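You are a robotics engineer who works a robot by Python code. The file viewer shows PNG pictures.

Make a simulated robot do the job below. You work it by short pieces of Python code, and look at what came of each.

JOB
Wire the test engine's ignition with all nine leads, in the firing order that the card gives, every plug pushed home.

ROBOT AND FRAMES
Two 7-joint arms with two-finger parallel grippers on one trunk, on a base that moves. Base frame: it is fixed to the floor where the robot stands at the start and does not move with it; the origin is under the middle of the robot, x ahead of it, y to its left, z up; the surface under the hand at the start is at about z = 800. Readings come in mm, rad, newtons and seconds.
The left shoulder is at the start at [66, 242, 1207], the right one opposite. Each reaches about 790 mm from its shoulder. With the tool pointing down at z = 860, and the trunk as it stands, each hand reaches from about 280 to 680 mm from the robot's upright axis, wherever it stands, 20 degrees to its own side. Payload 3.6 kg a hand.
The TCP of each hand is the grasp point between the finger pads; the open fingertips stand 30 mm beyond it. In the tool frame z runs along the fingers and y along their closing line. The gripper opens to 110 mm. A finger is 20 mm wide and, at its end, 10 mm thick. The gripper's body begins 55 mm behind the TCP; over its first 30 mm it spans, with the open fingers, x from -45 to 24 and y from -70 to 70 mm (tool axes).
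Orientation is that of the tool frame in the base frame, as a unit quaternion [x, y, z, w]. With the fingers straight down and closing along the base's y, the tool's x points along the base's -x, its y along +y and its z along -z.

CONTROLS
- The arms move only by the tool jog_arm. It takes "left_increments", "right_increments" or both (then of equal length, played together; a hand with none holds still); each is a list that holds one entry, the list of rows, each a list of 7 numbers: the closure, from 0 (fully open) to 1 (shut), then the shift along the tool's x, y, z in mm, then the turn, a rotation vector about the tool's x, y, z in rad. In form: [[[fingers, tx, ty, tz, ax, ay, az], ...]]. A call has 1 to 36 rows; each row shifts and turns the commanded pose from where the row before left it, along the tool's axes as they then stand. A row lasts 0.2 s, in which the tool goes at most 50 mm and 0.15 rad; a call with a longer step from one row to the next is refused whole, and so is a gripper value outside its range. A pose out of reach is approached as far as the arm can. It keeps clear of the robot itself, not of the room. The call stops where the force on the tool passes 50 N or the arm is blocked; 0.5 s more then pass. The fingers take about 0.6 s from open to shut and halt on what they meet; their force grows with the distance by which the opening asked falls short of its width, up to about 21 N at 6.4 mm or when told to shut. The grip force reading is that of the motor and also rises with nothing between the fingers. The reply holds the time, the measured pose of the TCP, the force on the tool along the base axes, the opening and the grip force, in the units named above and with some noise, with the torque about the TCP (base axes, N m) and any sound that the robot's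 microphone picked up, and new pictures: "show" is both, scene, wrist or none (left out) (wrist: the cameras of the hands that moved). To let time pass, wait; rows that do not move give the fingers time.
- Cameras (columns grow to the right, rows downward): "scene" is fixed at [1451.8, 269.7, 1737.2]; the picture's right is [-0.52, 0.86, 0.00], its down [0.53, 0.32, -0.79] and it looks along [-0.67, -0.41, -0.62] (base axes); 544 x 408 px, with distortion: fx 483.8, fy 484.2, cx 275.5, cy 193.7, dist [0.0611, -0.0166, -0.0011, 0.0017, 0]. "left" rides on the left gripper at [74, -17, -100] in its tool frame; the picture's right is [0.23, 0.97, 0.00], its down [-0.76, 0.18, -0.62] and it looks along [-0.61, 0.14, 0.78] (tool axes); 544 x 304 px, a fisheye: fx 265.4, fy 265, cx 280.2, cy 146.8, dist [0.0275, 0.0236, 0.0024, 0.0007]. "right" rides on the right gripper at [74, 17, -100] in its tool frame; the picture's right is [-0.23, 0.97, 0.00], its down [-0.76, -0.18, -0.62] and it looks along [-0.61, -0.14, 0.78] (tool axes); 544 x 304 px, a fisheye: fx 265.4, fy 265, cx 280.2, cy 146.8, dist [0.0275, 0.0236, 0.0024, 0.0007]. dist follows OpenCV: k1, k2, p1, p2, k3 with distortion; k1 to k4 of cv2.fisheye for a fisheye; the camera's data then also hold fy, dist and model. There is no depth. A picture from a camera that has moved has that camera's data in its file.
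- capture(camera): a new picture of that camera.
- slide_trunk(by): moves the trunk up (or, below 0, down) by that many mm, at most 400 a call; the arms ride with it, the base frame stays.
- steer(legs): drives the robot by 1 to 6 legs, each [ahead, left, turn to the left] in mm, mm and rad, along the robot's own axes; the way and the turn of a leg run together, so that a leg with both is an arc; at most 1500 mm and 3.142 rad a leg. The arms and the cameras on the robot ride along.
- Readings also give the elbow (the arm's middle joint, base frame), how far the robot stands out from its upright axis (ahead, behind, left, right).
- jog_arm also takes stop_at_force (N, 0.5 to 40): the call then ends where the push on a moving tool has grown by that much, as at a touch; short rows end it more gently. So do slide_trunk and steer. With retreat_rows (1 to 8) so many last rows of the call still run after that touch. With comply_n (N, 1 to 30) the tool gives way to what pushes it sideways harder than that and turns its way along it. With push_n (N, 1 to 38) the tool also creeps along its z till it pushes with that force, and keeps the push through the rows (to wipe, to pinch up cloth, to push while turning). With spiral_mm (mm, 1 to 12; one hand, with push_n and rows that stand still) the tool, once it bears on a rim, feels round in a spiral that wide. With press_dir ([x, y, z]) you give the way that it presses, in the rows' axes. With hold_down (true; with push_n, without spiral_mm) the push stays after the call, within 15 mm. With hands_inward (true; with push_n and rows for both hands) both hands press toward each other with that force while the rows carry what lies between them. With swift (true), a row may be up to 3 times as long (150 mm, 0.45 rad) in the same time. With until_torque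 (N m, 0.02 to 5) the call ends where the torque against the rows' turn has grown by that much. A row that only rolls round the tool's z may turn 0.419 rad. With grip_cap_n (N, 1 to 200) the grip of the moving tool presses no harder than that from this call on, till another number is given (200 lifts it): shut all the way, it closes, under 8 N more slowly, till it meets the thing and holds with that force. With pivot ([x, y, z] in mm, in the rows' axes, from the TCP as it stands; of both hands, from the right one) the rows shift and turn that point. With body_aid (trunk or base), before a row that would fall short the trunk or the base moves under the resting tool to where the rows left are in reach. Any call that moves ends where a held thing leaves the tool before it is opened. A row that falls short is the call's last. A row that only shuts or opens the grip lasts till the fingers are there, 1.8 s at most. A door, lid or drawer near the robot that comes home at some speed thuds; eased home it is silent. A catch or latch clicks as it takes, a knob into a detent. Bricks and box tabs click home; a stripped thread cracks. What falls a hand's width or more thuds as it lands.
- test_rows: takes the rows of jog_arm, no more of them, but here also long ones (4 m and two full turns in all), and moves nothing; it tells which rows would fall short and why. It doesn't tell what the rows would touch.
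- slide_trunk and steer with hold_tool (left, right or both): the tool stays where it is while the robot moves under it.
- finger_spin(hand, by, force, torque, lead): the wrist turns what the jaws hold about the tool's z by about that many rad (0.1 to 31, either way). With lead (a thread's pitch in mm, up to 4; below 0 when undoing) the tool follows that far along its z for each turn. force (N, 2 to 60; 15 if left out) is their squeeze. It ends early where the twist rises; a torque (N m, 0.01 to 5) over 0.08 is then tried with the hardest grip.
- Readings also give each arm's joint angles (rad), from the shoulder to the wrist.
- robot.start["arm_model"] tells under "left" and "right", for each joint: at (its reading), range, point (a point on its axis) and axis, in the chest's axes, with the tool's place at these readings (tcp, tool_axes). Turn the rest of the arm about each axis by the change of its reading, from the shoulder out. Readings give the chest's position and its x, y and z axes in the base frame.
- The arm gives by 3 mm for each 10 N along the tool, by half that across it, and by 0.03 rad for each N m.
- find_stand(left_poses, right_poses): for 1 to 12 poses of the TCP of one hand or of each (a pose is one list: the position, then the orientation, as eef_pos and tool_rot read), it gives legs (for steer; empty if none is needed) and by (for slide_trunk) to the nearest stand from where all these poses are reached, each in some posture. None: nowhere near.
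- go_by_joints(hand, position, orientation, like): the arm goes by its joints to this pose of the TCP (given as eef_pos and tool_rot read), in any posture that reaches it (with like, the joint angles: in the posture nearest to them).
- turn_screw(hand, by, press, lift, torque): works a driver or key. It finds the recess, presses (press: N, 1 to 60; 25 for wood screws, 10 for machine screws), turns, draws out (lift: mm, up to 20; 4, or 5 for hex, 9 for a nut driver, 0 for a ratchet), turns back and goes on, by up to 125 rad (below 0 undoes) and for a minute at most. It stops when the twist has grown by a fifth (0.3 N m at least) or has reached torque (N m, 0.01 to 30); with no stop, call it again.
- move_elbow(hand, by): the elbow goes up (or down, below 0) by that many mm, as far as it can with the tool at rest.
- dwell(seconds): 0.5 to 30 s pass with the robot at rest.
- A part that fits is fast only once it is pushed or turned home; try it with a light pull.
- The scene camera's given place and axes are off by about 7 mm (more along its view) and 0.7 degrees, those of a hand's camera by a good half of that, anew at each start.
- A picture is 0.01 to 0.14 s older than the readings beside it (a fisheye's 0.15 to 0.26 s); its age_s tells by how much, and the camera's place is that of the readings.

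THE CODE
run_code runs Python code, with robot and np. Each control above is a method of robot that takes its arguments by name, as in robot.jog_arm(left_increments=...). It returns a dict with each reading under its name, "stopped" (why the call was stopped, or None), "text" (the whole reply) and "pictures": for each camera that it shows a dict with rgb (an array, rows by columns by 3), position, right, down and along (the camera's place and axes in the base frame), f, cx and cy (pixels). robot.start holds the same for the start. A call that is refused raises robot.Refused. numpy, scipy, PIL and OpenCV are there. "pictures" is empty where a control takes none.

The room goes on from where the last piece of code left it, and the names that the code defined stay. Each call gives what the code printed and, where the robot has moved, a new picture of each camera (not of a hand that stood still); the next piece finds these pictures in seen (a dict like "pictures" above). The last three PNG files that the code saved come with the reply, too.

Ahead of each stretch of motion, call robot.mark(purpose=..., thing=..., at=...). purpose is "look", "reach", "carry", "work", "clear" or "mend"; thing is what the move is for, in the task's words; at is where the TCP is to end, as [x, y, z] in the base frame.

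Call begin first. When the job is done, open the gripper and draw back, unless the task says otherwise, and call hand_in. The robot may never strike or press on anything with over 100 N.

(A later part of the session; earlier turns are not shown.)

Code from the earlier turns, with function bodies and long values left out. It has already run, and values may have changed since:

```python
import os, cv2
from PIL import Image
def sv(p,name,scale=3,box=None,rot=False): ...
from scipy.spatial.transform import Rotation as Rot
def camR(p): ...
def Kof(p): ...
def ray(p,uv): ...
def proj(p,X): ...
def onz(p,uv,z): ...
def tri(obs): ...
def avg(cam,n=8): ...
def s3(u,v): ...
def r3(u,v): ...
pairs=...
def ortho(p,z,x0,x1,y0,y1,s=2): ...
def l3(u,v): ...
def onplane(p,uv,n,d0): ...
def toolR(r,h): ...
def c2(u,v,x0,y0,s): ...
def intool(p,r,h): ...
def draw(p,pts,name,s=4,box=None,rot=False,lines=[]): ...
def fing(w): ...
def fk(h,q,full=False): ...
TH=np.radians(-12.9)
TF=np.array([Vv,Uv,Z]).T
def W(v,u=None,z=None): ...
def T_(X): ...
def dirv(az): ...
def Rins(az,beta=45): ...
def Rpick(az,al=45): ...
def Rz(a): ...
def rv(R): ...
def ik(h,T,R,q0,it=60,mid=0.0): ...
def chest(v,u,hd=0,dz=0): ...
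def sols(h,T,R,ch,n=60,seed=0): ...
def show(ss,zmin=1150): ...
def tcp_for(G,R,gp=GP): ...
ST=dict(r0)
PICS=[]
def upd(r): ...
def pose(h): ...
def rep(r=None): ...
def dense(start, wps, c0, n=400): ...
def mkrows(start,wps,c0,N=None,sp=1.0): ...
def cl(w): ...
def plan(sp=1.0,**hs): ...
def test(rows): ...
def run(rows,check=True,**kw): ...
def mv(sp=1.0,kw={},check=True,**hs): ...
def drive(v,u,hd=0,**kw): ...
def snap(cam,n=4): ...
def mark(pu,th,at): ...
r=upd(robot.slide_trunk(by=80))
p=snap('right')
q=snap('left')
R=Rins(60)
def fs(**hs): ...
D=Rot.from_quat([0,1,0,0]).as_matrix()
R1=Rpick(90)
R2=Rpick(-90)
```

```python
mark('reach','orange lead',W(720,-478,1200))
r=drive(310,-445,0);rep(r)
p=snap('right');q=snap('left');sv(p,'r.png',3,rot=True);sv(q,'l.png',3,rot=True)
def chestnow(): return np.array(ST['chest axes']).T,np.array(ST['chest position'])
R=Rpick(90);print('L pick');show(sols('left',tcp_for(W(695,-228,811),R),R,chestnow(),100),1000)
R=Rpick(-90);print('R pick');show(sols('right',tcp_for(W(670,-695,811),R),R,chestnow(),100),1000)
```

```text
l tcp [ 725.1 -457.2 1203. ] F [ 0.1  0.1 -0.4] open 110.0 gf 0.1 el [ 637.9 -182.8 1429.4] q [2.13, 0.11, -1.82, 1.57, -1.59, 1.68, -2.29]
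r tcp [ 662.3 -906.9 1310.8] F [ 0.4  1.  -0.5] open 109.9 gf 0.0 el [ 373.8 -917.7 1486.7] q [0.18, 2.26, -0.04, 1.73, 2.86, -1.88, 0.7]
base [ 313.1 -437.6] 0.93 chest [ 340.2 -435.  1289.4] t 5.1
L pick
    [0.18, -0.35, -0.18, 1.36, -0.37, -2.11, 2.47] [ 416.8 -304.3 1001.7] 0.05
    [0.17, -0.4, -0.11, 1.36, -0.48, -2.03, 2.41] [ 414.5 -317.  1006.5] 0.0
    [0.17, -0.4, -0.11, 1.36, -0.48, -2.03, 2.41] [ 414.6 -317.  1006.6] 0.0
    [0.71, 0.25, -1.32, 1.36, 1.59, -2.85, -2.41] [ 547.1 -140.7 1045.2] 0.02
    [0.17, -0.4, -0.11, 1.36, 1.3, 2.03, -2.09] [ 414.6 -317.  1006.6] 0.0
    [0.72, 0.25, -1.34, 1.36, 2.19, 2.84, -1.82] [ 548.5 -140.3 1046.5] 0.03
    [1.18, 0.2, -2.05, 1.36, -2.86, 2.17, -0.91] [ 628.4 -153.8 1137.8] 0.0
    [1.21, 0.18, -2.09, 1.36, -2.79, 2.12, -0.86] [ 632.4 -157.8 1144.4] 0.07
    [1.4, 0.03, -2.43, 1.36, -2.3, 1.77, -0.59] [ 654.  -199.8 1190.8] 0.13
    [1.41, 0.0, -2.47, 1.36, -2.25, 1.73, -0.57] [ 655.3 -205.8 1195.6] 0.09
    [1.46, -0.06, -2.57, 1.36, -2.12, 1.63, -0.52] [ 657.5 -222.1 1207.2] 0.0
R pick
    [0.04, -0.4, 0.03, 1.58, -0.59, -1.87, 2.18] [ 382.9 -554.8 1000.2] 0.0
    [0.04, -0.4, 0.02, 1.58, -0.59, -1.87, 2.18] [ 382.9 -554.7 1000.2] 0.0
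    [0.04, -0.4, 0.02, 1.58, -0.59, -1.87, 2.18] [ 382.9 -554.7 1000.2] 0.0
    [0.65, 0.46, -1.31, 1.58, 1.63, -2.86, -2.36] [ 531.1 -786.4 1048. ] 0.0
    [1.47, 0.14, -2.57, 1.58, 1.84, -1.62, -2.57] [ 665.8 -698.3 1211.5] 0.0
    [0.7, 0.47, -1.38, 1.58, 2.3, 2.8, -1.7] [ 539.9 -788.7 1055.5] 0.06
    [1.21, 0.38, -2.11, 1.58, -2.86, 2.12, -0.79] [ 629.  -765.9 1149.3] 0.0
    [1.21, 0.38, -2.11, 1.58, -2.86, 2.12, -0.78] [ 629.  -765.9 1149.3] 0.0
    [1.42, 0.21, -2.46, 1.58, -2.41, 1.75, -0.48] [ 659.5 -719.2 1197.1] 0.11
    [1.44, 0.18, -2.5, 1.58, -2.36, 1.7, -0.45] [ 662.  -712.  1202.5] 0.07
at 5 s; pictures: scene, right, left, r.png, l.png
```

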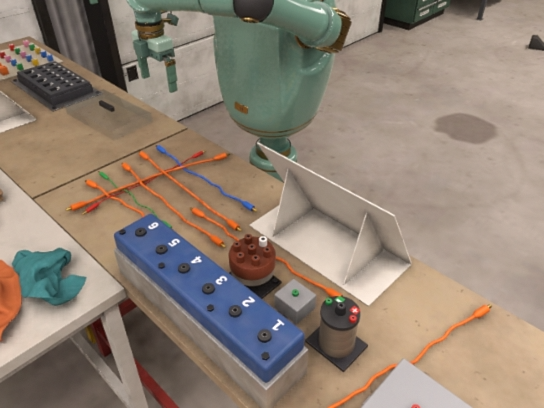

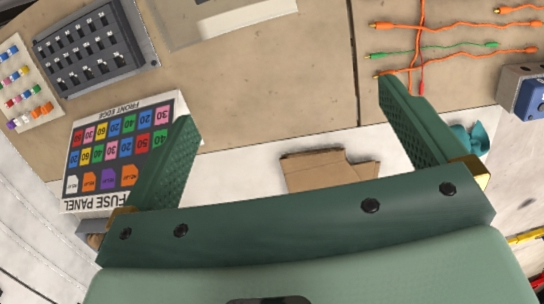

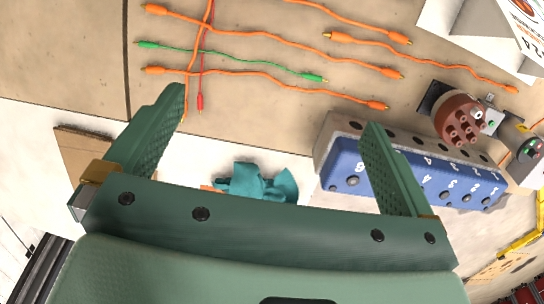

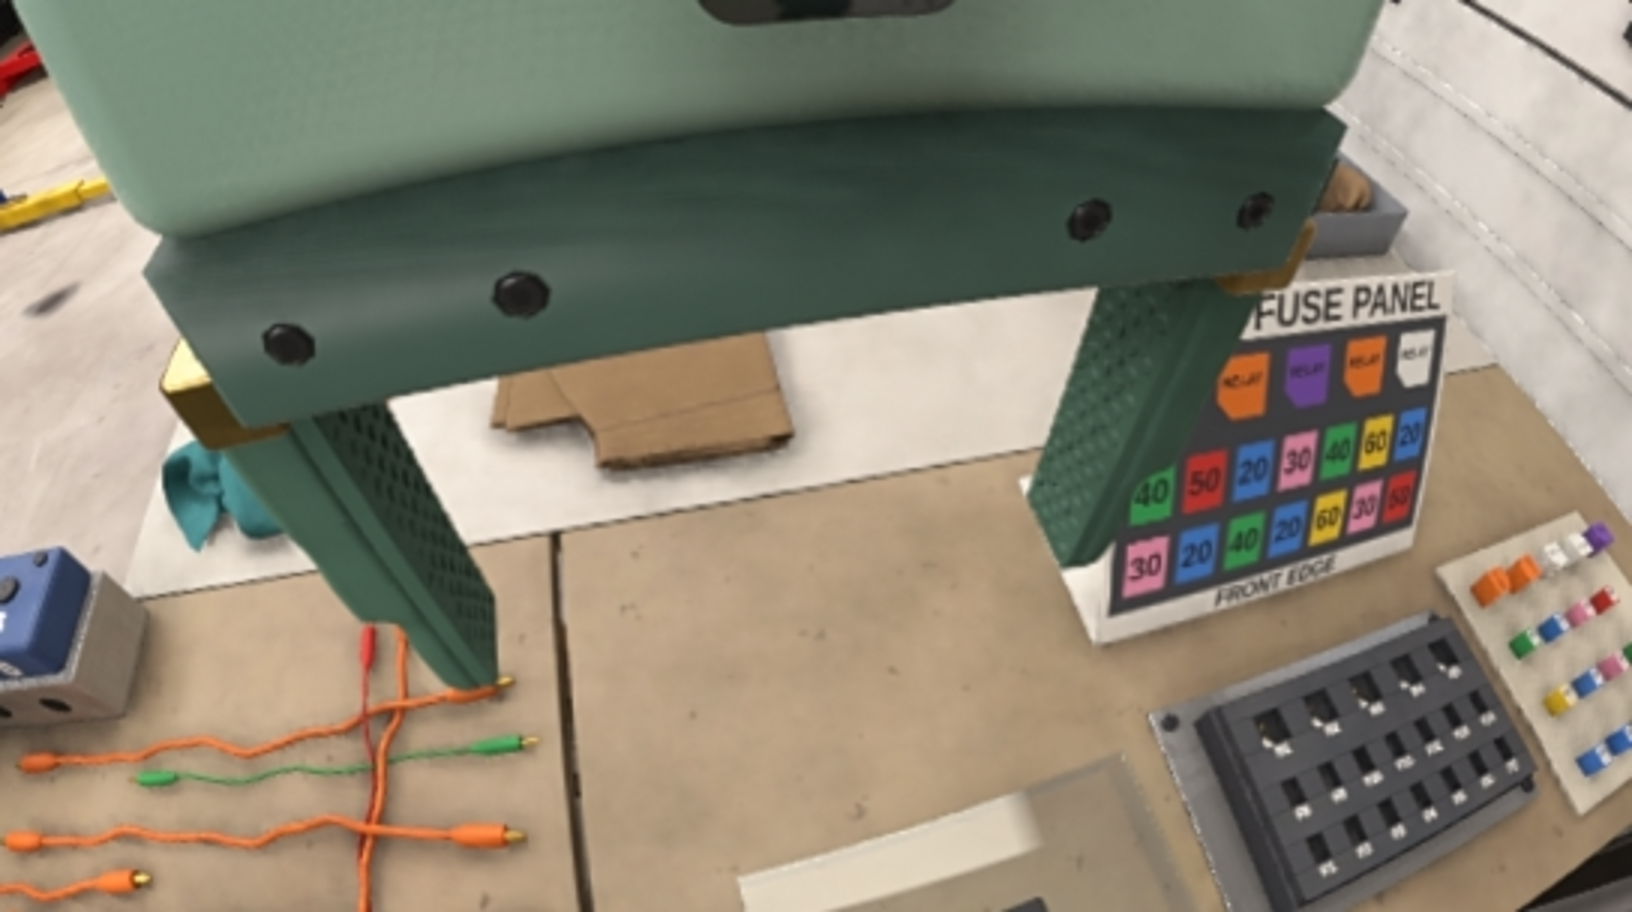

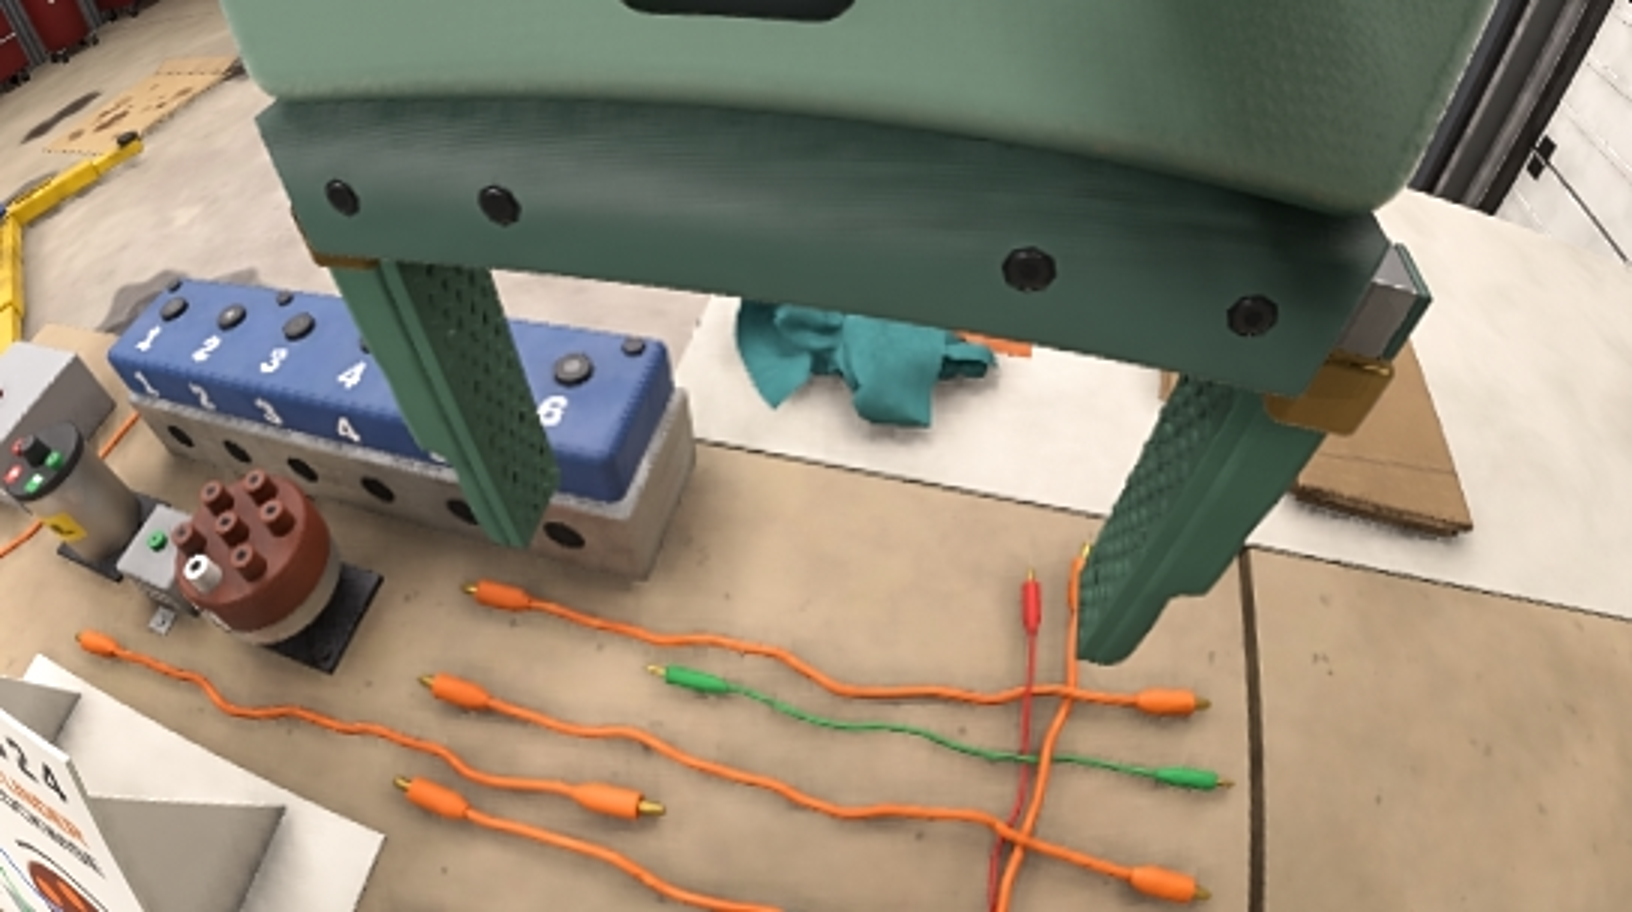

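```python
from scipy.optimize import least_squares
OB=[]  # (pic id, name, uv)
def ob(i,f,**k):
    for n,uv in k.items(): OB.append((i,n,f(*uv)))
for k,(a,b) in pairs.items():
    if k not in('supply',): OB.append((0,k,s3(*a)))
    if k not in('supply','coilc','coilred','coilgreen'): OB.append((1,k,r3(*b)))
OB[:]=[o for o in OB if not(o[0]==0 and o[1].startswith('coil'))]
z8=lambda u,v:c2(u,v,215,220,8)
ob(0,z8,T1=(384,151),T2=(417,235),T3=(324,300),T4=(201,279),T5=(175,192),T6=(266,130),TC=(294,212),C2=(161,718),C1=(395,916),mod=(643,573),coilgreen=(910,644),coilc=(1008,681),coilred=(1105,783))
ob(0,s3,C3=(625,861),C4=(551,799),C5=(484,743),C6=(421,691),grR=(296,516),O1R=(254,542),cardbr=(751,675),cardtr=(772,428),supply=(1247,1217))
ob(3,r3,blueL=(580,694),blueR=(1181,683),O3L=(559,598),O3R=(1172,619),O2L=(555,528),O2R=(1135,547),O4R=(763,564),O5n=(943,875),O5f=(994,359),redn=(1036,813),O1L=(567,463),grL=(722,483),cardbr=(559,640),supply=(77,418),coilred=(147,437),coilc=(167,428),cardfr=(528,855))
ob(1,r3,O1L=(548,409),grL=(715,429),cardbr=(536,594),cardfr=(495,832),supply=(38,372))
ob(2,l3,cardtr=(1585,398),cardfr=(1265,897),cardfl=(602,625),O6n=(359,506))
ob(4,l3,cardtr=(1480,507),cardfl=(626,676),O6n=(403,564))
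ob(0,s3,O6n=(1476,914))
ob(5,r3,O1R=(514,681),grR=(538,741),O2R=(526,837),O4R=(151,878))
ob(6,l3,O1L=(462,589),O1R=(1209,706),grL=(646,669),grR=(1233,784),O2L=(419,680),O2R=(1211,894),O3L=(394,782),O4R=(664,809),O4L=(77,636),redf=(1031,568),cardbr=(385,836),T1=(196,568),T2=(182,534),T3=(212,492),T4=(254,482),T5=(271,511),T6=(244,556),TC=(226,522),C1=(173,306),C2=(231,315),C3=(298,324),C6=(572,367),mod=(156,539),coilgreen=(54,459),coilc=(25,442))
# fingertip corners in tool frame
FO=[(1,(10,-55,30),c2(400,203,140,90,8)),(1,(-10,-55,30),c2(490,380,140,90,8)),(1,(10,55,30),r3(497,683)),(1,(-10,55,30),r3(494,598)),
    (2,(10,55,30),l3(528,546)),(2,(-10,55,30),l3(560,472)),(2,(10,-55,30),l3(1080,657)),(2,(-10,-55,30),l3(1078,575))]
CAL={c:np.zeros(6) for c in('scene','left','right')}
def cor(p,cal=None):
    x=(cal or CAL)[p['cam']];R=camR(p);q=dict(p);q['position']=p['position']+R@x[:3];R2=R@cv2.Rodrigues(x[3:]/1000)[0]
    q['right'],q['down'],q['along']=R2.T;return q
PT={};PRI=[]
def ba(verbose=True,sig=0.5):
    names=sorted({o[1] for o in OB if len({q[0] for q in OB if q[1]==o[1]})>1})
    obs=[o for o in OB if o[1] in names]
    X0=np.array([PT[n] if n in PT else tri([(cor(PICS[i]),uv) for i,m,uv in obs if m==n])[0] for n in names])
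    ids=sorted({o[0] for o in obs});G={i:([names.index(o[1]) for o in obs if o[0]==i],np.array([o[2] for o in obs if o[0]==i])) for i in ids}
    mids=[i for i in ids if PICS[i]['cam']!='scene']
    def f(x,split=False):
        cal={c:x[6*k:6*k+6] for k,c in enumerate(CAL)};D=x[18:18+6*len(mids)].reshape(-1,6);X=x[18+6*len(mids):].reshape(-1,3);res=[]
        for i in ids:
            c=dict(cal)
            if i in mids: c[PICS[i]['cam']]=cal[PICS[i]['cam']]+D[mids.index(i)]
            res.append((np.atleast_2d(proj(cor(PICS[i],c),X[G[i][0]]))-G[i][1]).ravel()/sig)
        if split: return res
        for i,Xt,uv in FO:
            p=PICS[i];res.append((proj(intool(cor(p,cal),p['st'],p['cam']),Xt)-uv)/1.0)
        res.append(cal['scene']/[5,5,8,8,8,8]);res.append(cal['left']/[3,3,4,5,5,5]);res.append(cal['right']/[3,3,4,5,5,5])
        res.append((D/[.4,.4,.4,1,1,1]).ravel())
        d=dict(zip(names,X))
        for g in PRI: res.append(np.atleast_1d(g(d)))
        return np.concatenate(res)
    s=least_squares(f,np.r_[np.concatenate(list(CAL.values())),np.zeros(6*len(mids)),X0.ravel()],loss='soft_l1',f_scale=2)
    for k,c in enumerate(CAL): CAL[c]=s.x[6*k:6*k+6]
    PT.update(zip(names,s.x[18+6*len(mids):].reshape(-1,3)))
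    if verbose:
        print(CAL)
        for i,rr in zip(ids,f(s.x,True)):
            rr=rr.reshape(-1,2)*sig;print(i,'rms',np.sqrt((rr**2).mean()).round(2),[(names[j],x) for j,x in zip(G[i][0],rr) if np.abs(x).max()>1])
    return names
for n in ba(): print(n,T_(PT[n]))
```

```text
{'scene': array([-1.2,  4.9, -5.3, -1.8, -1.9,  5. ]), 'left': array([ 2.5, -2.3, -5. ,  5.4, -1.6,  1.6]), 'right': array([-2.1,  0.9, -1.8, -4.6,  3.7, -0.4])}
0 rms 0.21 []
1 rms 0.25 []
2 rms 0.22 []
3 rms 0.26 [('coilc', array([1.1, 0. ]))]
4 rms 0.27 []
5 rms 0.19 []
6 rms 0.22 []
C1 [971.5 177.6 944.3]
C2 [970.8  93.  943.9]
C3 [970.7   8.5 944.9]
C6 [ 969.8 -244.9  946.3]
O1L [ 854.4 -169.   813. ]
O1R [ 889.9 -718.9  807.1]
O2L [ 778.6 -169.5  808.7]
O2R [ 754.9 -720.7  806.9]
O3L [ 703.7 -186.   808.4]
O3R [ 674.9 -736.3  808.7]
O4R [ 743.9 -366.6  806.2]
O5f [1002.7 -618.6  813.8]
O5n [ 466.7 -503.   803.9]
O6n [467.4 434.  806. ]
T1 [765.8 -32.9 917.5]
T2 [785.   -0.1 917.7]
T3 [823.1  -0.9 917.8]
T4 [841.2 -33.2 917.4]
T5 [822.8 -65.5 918.1]
T6 [785.3 -66.3 917.4]
TC [804.3 -33.3 918.3]
blueL [ 613.5 -217.2  805.9]
blueR [ 610.9 -729.   807.9]
cardbr [ 667.  -190.   800.1]
cardfl [478.4 229.4 794.8]
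cardfr [ 477.7 -189.3  799.4]
cardtr [ 626.4 -190.1 1060.8]
coilc [804.9 235.1 932.7]
coilgreen [804.5 203.3 919.5]
coilred [804.7 267.9 920.3]
grL [ 834.7 -324.5  806.4]
grR [ 833.4 -736.6  805.3]
mod [794.8 100.6 855.8]
redf [ 976.6 -577.3  807.8]
redn [ 510.4 -582.6  798.7]
supply [862.1 451.2 892.1]
at 5 s; pictures: none, as the robot has not moved
```

```python
def orth(p,z,v0,v1,u0,u1,s=3,grid=True,c=True):
    p=cor(p) if c else p
    vs=v1-np.arange(int((v1-v0)*s))/s;us=u1-np.arange(int((u1-u0)*s))/s
    V,U=np.meshgrid(vs,us,indexing='ij');uv=proj(p,np.c_[V.ravel(),U.ravel(),np.full(V.size,z)]@TF.T).reshape(V.shape+(2,)).astype(np.float32)
    im=cv2.remap(p['rgb'],uv[...,0],uv[...,1],cv2.INTER_CUBIC)
    if grid:
        st=50 if s<2.5 else (20 if s<5 else 10)
        for x in range(int(np.ceil(v0/st)*st),int(v1),st):
            r=int(round((v1-x)*s));cv2.putText(im,str(x),(0,r+4),0,0.4,(0,0,0),1)
            for y in range(int(np.ceil(u0/st)*st),int(u1),st): cv2.circle(im,(int(round((u1-y)*s)),r),1,(0,255,255),-1)
        for y in range(int(np.ceil(u0/st)*st),int(u1),st):
            cv2.putText(im,str(y),(int((u1-y)*s)-14,12),0,0.4,(0,0,0),1)
    return im
def save(n,*ims,ax=1):
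    if ax==1:
        H=max(i.shape[0] for i in ims);ims=[np.pad(i,((0,H-i.shape[0]),(0,4),(0,0))) for i in ims]
    else:
        H=max(i.shape[1] for i in ims);ims=[np.pad(i,((0,4),(0,H-i.shape[1]),(0,0))) for i in ims]
    Image.fromarray(np.concatenate(ims,ax)).save(n)
save('o.png',orth(PICS[6],807,670,800,-270,-150,6),orth(PICS[1],807,640,770,-760,-640,6))
save('s.png',orth(PICS[6],807,650,1020,-780,220,1.6),orth(PICS[3],807,440,800,-780,220,1.6),ax=0)
```

```text
at 5 s; pictures: o.png, s.png
```

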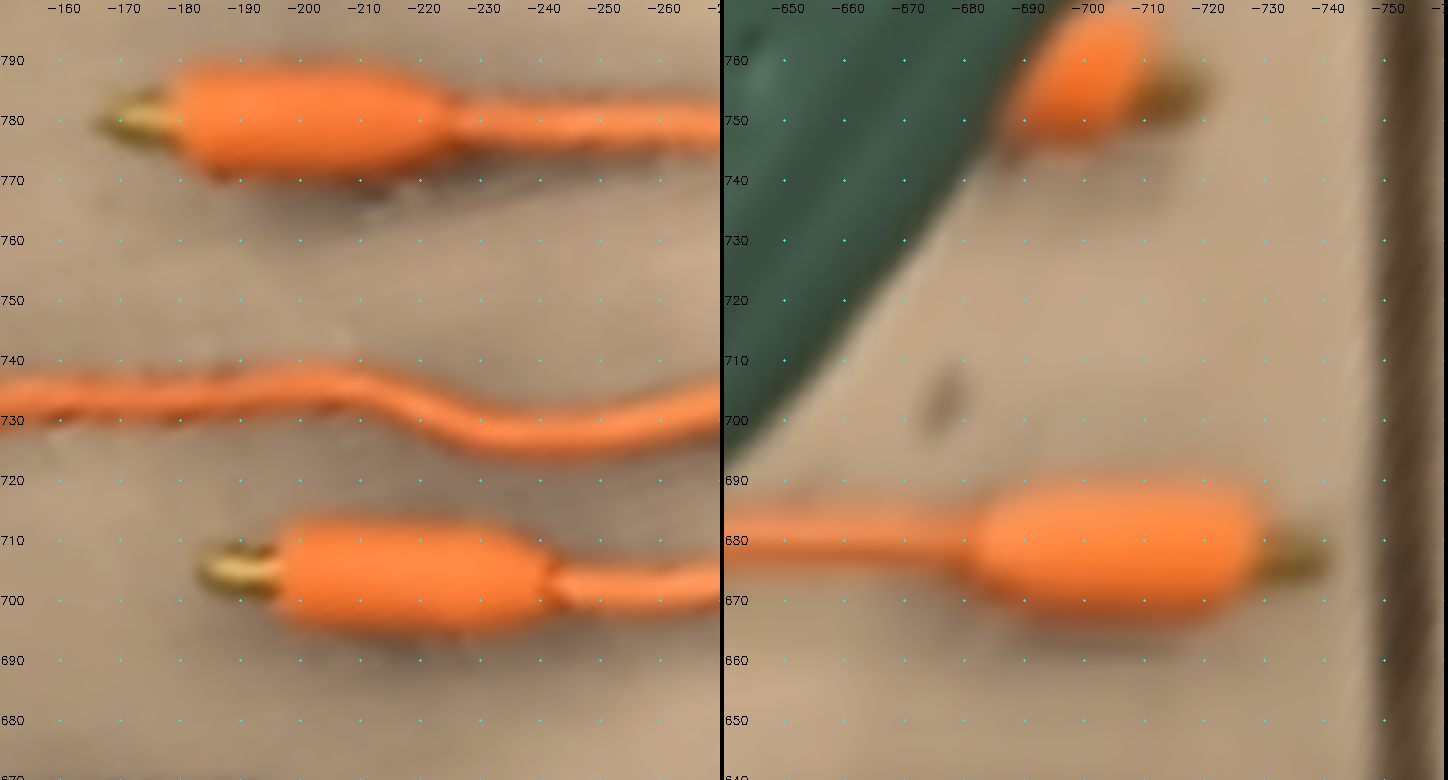

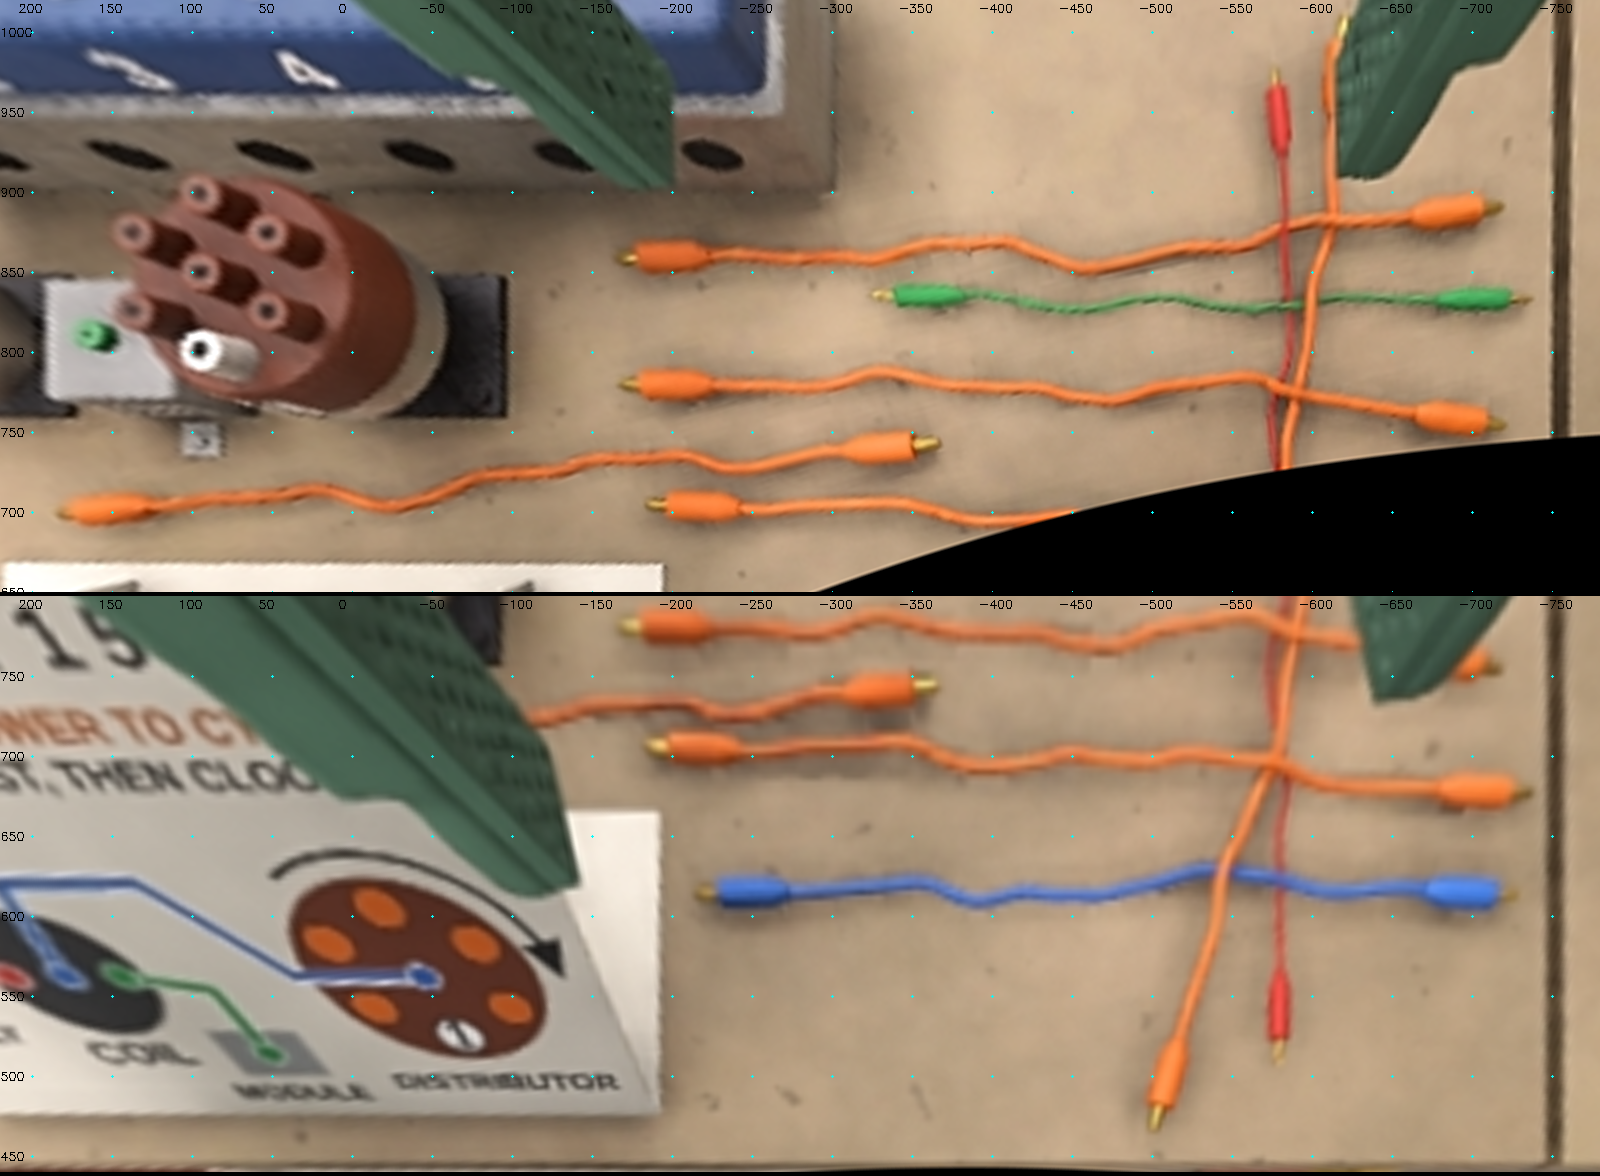

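```python
ZT=798.0
def gpick(tip,az,back=35,zc=None): return W(tip[0],tip[1],ZT+9 if zc is None else zc)-dirv(az)*back
RR=Rpick(-98);GR=gpick((754.5,-721),-98);RL=Rpick(89);GL=gpick((780,-167),89)
tR=tcp_for(GR,RR)+[0,0,230]
ss=sols('right',tR,RR,chestnow(),80);show(ss,1150)
good=[s for s in ss if s[0][5]>0 and s[0][2]<0 and s[0][4]<0 and s[0][0]>0.8];good.sort(key=lambda s:-s[2]);print(good[0])
mark('reach','orange lead',tR)
r=upd(robot.go_by_joints(hand='right',position=list(map(float,tR)),orientation=list(map(float,Rot.from_matrix(RR).as_quat())),like=list(map(float,good[0][0]))));rep(r)
```

```text
[1.61, 0.47, -1.84, 1.65, 2.64, -2.86, -2.09] [ 655.1 -787.8 1271.1] 0.0
    [1.67, 0.45, -1.93, 1.65, -2.85, 2.66, -1.34] [ 657.4 -783.  1287.6] 0.01
    [1.71, 0.44, -1.97, 1.65, -2.75, 2.58, -1.27] [ 658.3 -780.1 1295.7] 0.11
    [1.74, 0.43, -2.01, 1.65, -2.67, 2.5, -1.21] [ 659.1 -776.8 1303.8] 0.2
    [1.74, 0.42, -2.02, 1.65, -2.65, 2.49, -1.2] [ 659.3 -776.3 1305.2] 0.21
    [1.77, 0.41, -2.06, 1.65, -2.58, 2.43, -1.14] [ 659.9 -772.7 1312.9] 0.29
    [1.86, 0.36, -2.19, 1.65, -2.36, 2.24, -1.01] [ 661.  -759.1 1337. ] 0.37
    [2.04, 0.18, -2.49, 1.65, -1.91, 1.85, -0.83] [ 657.5 -711.9 1388.4] 0.07
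    [2.08, 0.13, -2.57, 1.65, -1.8, 1.75, -0.8] [ 655.  -696.4 1399.5] 0.0
    [2.08, 0.13, -2.57, 1.65, -1.8, 1.75, -0.8] [ 655.  -696.4 1399.5] 0.0
    [2.08, 0.13, -2.57, 1.65, -1.8, 1.75, -0.8] [ 655.  -696.4 1399.5] 0.0
    [2.08, 0.13, -2.57, 1.65, -1.8, 1.75, -0.8] [ 655.  -696.4 1399.5] 0.0
(array([ 1.9,  0.4, -2.2,  1.7, -2.4,  2.2, -1. ]), array([ 661. , -759.1, 1337. ]), np.float64(0.37134503255168827))
Traceback (most recent call last):
  File "code13", line 9, in <module>
    r=upd(robot.go_by_joints(hand='right',position=list(map(float,tR)),orientation=list(map(float,Rot.from_matrix(RR).as_quat())),like=list(map(float,good[0][0]))));rep(r)
          ~~~~~~~~~~~~~~~~~~^^^^^^^^^^^^^^^^^^^^^^^^^^^^^^^^^^^^^^^^^^^^^^^^^^^^^^^^^^^^^^^^^^^^^^^^^^^^^^^^^^^^^^^^^^^^^^^^^^^^^^^^^^^^^^^^^^^^^^^^^^^^^^^^^^^^^^^
Refused: it found no way there; nothing moved
at 5 s; pictures: scene
```

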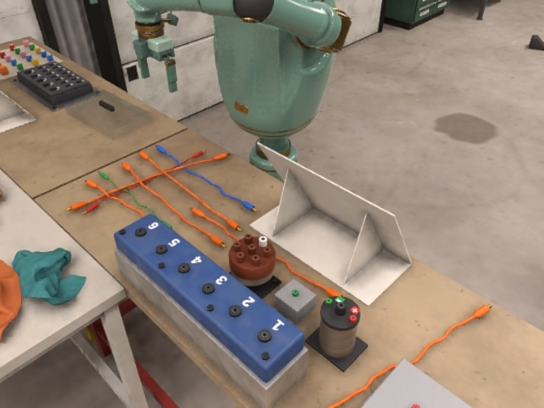

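```python
tL=tcp_for(GL,RL)+[0,0,110]
rows=plan(left=[(tL,RL,cl(34))]);print(len(rows['left']),test(rows))
mark('reach','orange lead',tL)
r=run(rows);rep(r)
A,pc=chestnow();qa=np.array(ST['right_joint angles']);qb=good[0][0]
for s in np.linspace(0,1,11):
    t,Rr,ax,pt=fk('right',qa+(qb-qa)*s,True);print(T_(A@t+pc),T_(A@pt[3]+pc),np.round(T_(A@Rr[:,2]),2).tolist())
p=snap('left');sv(p,'l.png',3,rot=True)
```

```text
14 every row is in reach
l tcp [ 778.3 -215.7  936.6] F [0.6 0.  0.5] open 34.1 gf 0.1 el [ 666.1 -171.6 1269.6] q [1.66, 0.12, -2.38, 1.39, -2.25, 1.85, -0.88]
r tcp [ 662.4 -907.9 1309.8] F [-0.5 -0.2  0. ] open 109.9 gf 0.1 el [ 374.6 -916.3 1488.1] q [0.18, 2.26, -0.04, 1.73, 2.86, -1.88, 0.7]
base [ 312.9 -437.4] 0.93 chest [ 339.5 -434.4 1289.8] t 8.6
  > left joints allow a turn about the tool's z of: [2.094, -4.189]
[ 661.9 -906.5 1311.8] [ 372.8 -916.5 1488.6] [0.0, -0.0, -1.0]
[ 702.5 -993.5 1264.6] [ 354.  -952.9 1434.1] [0.31, -0.12, -0.94]
[  754.7 -1044.9  1223.3] [ 354.3 -976.8 1374.4] [0.59, -0.23, -0.77]
[  820.2 -1034.   1197.9] [ 374.2 -987.3 1317.1] [0.83, -0.21, -0.52]
[ 881.1 -947.1 1189.5] [ 411.1 -984.4 1269.6] [0.97, 0.05, -0.25]
[ 901.6 -799.8 1184.8] [ 460.  -968.8 1237.4] [0.87, 0.49, -0.06]
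[ 858.  -645.3 1160.2] [ 514.4 -941.7 1224. ] [0.47, 0.88, -0.08]
[ 773.9 -551.1 1103.2] [ 567.3 -905.  1230.1] [-0.08, 0.93, -0.36]
[ 711.1 -549.6 1037. ] [ 612.5 -860.8 1253.7] [-0.43, 0.52, -0.73]
[ 712.4 -610.8 1011.5] [ 644.6 -811.2 1291.1] [-0.4, -0.14, -0.91]
[ 760.4 -671.5 1056.6] [ 660.5 -758.3 1336.9] [-0.1, -0.7, -0.71]
at 9 s; pictures: scene, left, l.png
```

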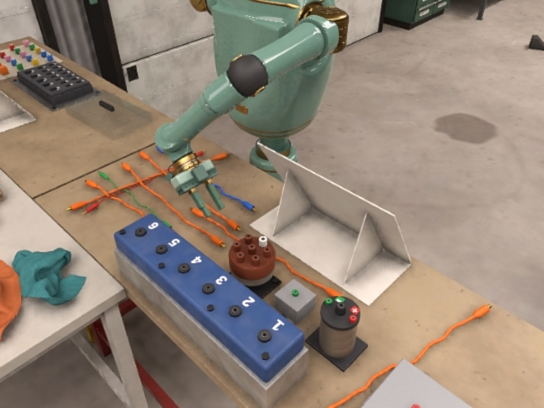

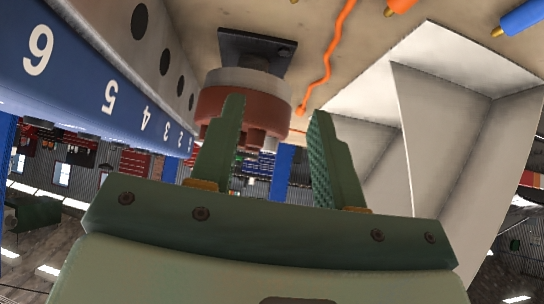

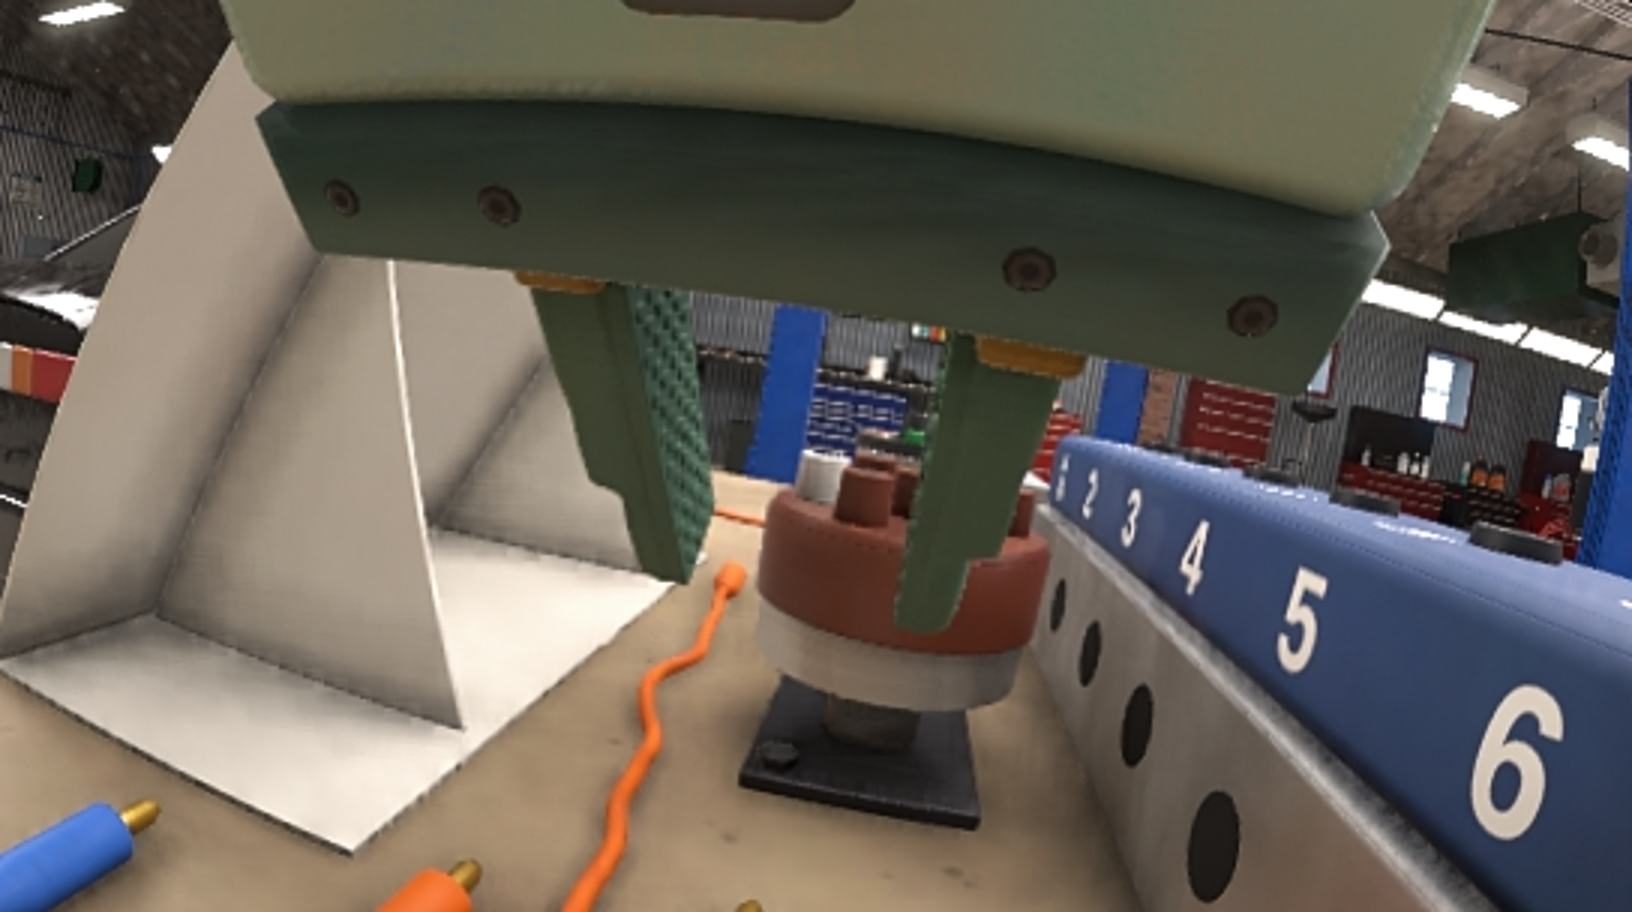

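```python
from scipy.optimize import minimize
tRp=tcp_for(GR,RR)+[0,0,60]
def cost(q,ret=False):
    Pp=[];Rr=[]
    for s in np.linspace(0,1,9):
        t,R_=fk('right',qa+(q-qa)*s);Pp.append(A@t+pc);Rr.append(A@R_)
    Pp=np.array(Pp);d=Pp[-1]-Pp[0];dev=max(np.linalg.norm(x-Pp[0]-d*np.clip((x-Pp[0])@d/(d@d),0,1)) for x in Pp)
    L=np.linalg.norm(np.diff(Pp,axis=0),axis=1).sum()+np.linalg.norm(Pp[-1]-tRp);An=sum(np.linalg.norm(rv(Rr[i].T@Rr[i+1])) for i in range(8))+np.linalg.norm(rv(Rr[-1].T@RR))
    c=L+150*An+10*max(0,dev-150)+10*max(0,min(Pp[-1,2],Pp[0,2])-30-Pp[:,2].min())+10*max(0,1000-Pp[:,2].min())+10*max(0,T_(Pp)[:,1].max()+600)
    return (Pp,Rr[-1],dev,L,An) if ret else c
s=minimize(cost,[1.7,0.6,-1.9,1.5,-1.4,1.2,-1.2],method='Powell',bounds=[(1.0,2.3),(0.2,1.0),(-2.3,-1.3),(1,2.2),(-2.5,-0.8),(0.8,2.2),(-1.8,0.3)])
qm=s.x;Pp,Rm,dev,L,An=cost(qm,True);print(np.round(qm,2).tolist(),dev,L,An);print(T_(Pp));print(np.round(TF.T@Rm,2).tolist())
```

```text
[1.7, 1.0, -1.72, 2.1, -1.88, 1.65, -0.29] 185.3351485218297 1028.3593315402638 5.913748658790529
[[  661.9  -906.5  1311.8]
 [  703.3  -989.8  1278.4]
 [  758.2 -1029.6  1266. ]
 [  817.   -996.2  1273.9]
 [  849.7  -886.4  1285.3]
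 [  826.4  -740.7  1271.6]
 [  756.4  -628.8  1214.6]
 [  693.8  -600.1  1133.6]
 [  685.   -642.6  1081.8]]
[[0.65, 0.75, -0.14], [0.76, -0.63, 0.18], [0.04, -0.22, -0.97]]
at 9 s; pictures: none, as the robot has not moved
```

```python
mark('reach','orange lead',tRp)
r=upd(robot.go_by_joints(hand='right',position=list(map(float,Pp[-1])),orientation=list(map(float,Rot.from_matrix(Rm).as_quat())),like=list(map(float,qm))));rep(r)
rows=plan(left=[(tcp_for(GL,RL)+[0,0,40],RL,cl(34))],right=[(tcp_for(GR,RR)+[0,0,40],RR,cl(34))]);print(len(rows['left']),test(rows))
```

```text
l tcp [ 778.5 -215.6  936.6] F [0.4 0.4 0.7] open 34.1 gf 0.1 el [ 668.3 -171.  1269.9] q [1.64, 0.12, -2.38, 1.38, -2.25, 1.84, -0.88]
r tcp [ 684.6 -641.4 1081.8] F [ 0.1  0.  -0.3] open 109.9 gf 0.0 el [ 562.4 -919.  1292.9] q [1.67, 1.0, -1.69, 2.1, -1.9, 1.67, -0.29]
base [ 313.  -437.4] 0.93 chest [ 339.5 -434.  1292.1] t 14.4
10 every row is in reach
at 14 s; pictures: scene, right
```

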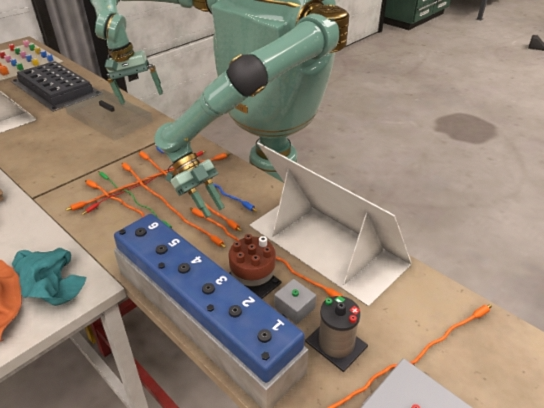

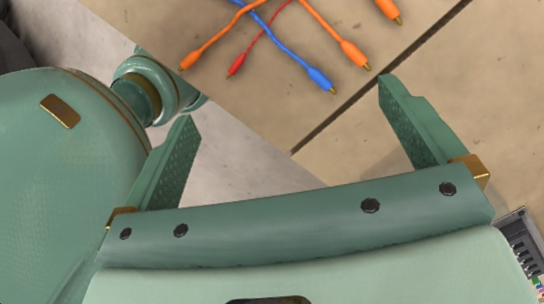

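```python
p=snap('right')
r=run(rows);rep(r)
pl=snap('left');pr=snap('right')
def plugwire(tip,d,rb=9,rp=3.5,Lp=15,Lb=30,Lt=12):
    # outline rings of a plug; d = way the pin points
    a=np.cross(d,[0.1,0.2,1.] if abs(d[2])<.9 else [1.,0,0]);a/=np.linalg.norm(a);b=np.cross(d,a);t=np.linspace(0,2*np.pi,25)
    ring=lambda s,r_:tip-d*s+r_*(np.outer(np.cos(t),a)+np.outer(np.sin(t),b))
    return [ring(Lp,rb),ring(Lp+Lb,rb),ring(Lp+Lb+Lt,rb*.55),np.array([tip,tip-d*Lp]),ring(2,rp)]
save('o.png',draw(cor(pl),[],None,5,(190,0,350,150),True,plugwire(GL+dirv(89)*35,dirv(89))),draw(cor(pr),[],None,5,(210,0,370,150),True,plugwire(GR+dirv(-98)*35,dirv(-98))))
```

```text
l tcp [ 778.9 -215.3  866.1] F [ 1.3 -0.6  0.2] open 34.1 gf 0.0 el [ 659.9 -186.1 1208. ] q [1.46, 0.08, -2.38, 1.18, -2.3, 1.77, -0.88]
r tcp [ 761.5 -673.7  867.4] F [0.5 0.1 0.6] open 33.6 gf 0.0 el [ 665.8 -704.6 1207. ] q [1.45, 0.18, -2.33, 1.24, -2.3, 1.85, -0.81]
base [ 312.9 -437.4] 0.93 chest [ 339.2 -434.8 1287.8] t 17.8
  > left joints allow a turn about the tool's z of: [2.094, -4.014]
  > right joints allow a turn about the tool's z of: [4.014, -2.269]
at 18 s; pictures: scene, right, left, o.png
```

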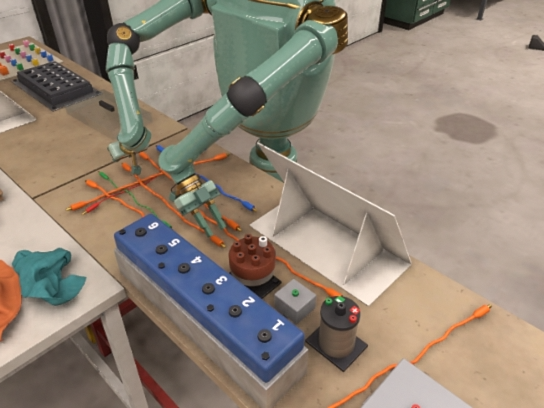

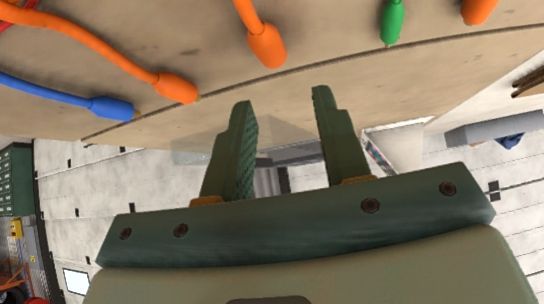

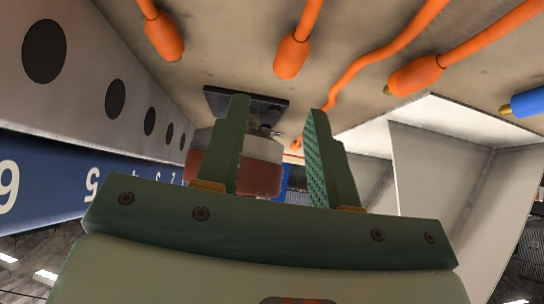

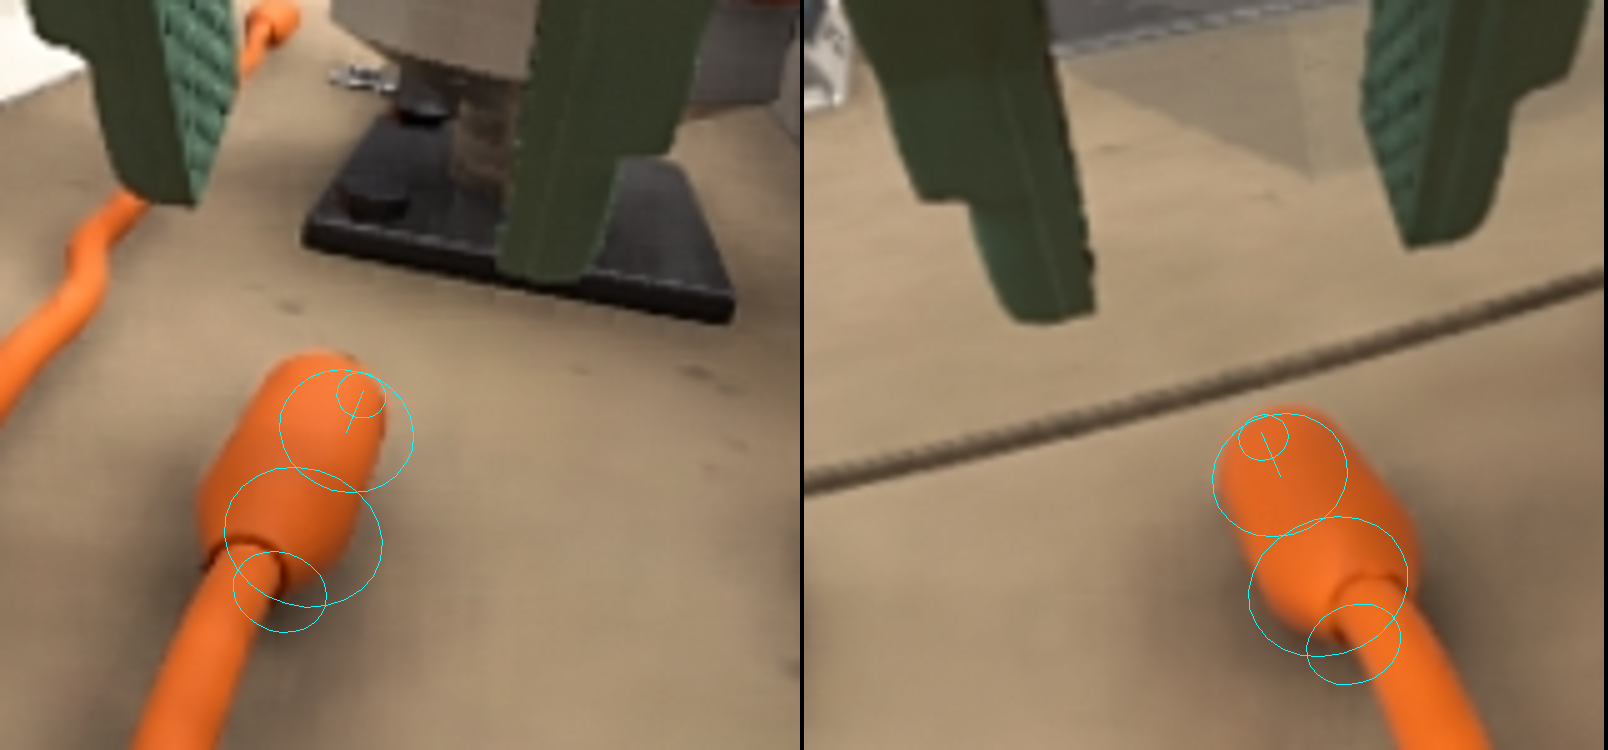

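```python
def it(p): return intool(cor(p),p['st'],p['cam'])
print(pl['id'],pr['id'],[ (p['id'],p['cam']) for p in PICS])
save('o.png',draw(it(pl),[],None,7,(205,85,345,200),False,fing(34)),draw(it(pr),[],None,7,(215,75,355,190),False,fing(34)))
save('s.png',draw(it(PICS[6]),[],None,7,(140,70,200,150),False,fing(110)),draw(it(PICS[6]),[],None,7,(345,110,405,190),False,fing(110)),draw(it(PICS[5]),[],None,7,(150,100,210,180),False,fing(110)),draw(it(PICS[5]),[],None,7,(365,60,425,140),False,fing(110)))
```

```text
9 10 [(0, 'scene'), (1, 'right'), (2, 'left'), (3, 'right'), (4, 'left'), (5, 'right'), (6, 'left'), (7, 'left'), (8, 'right'), (9, 'left'), (10, 'right')]
at 18 s; pictures: o.png, s.png
```

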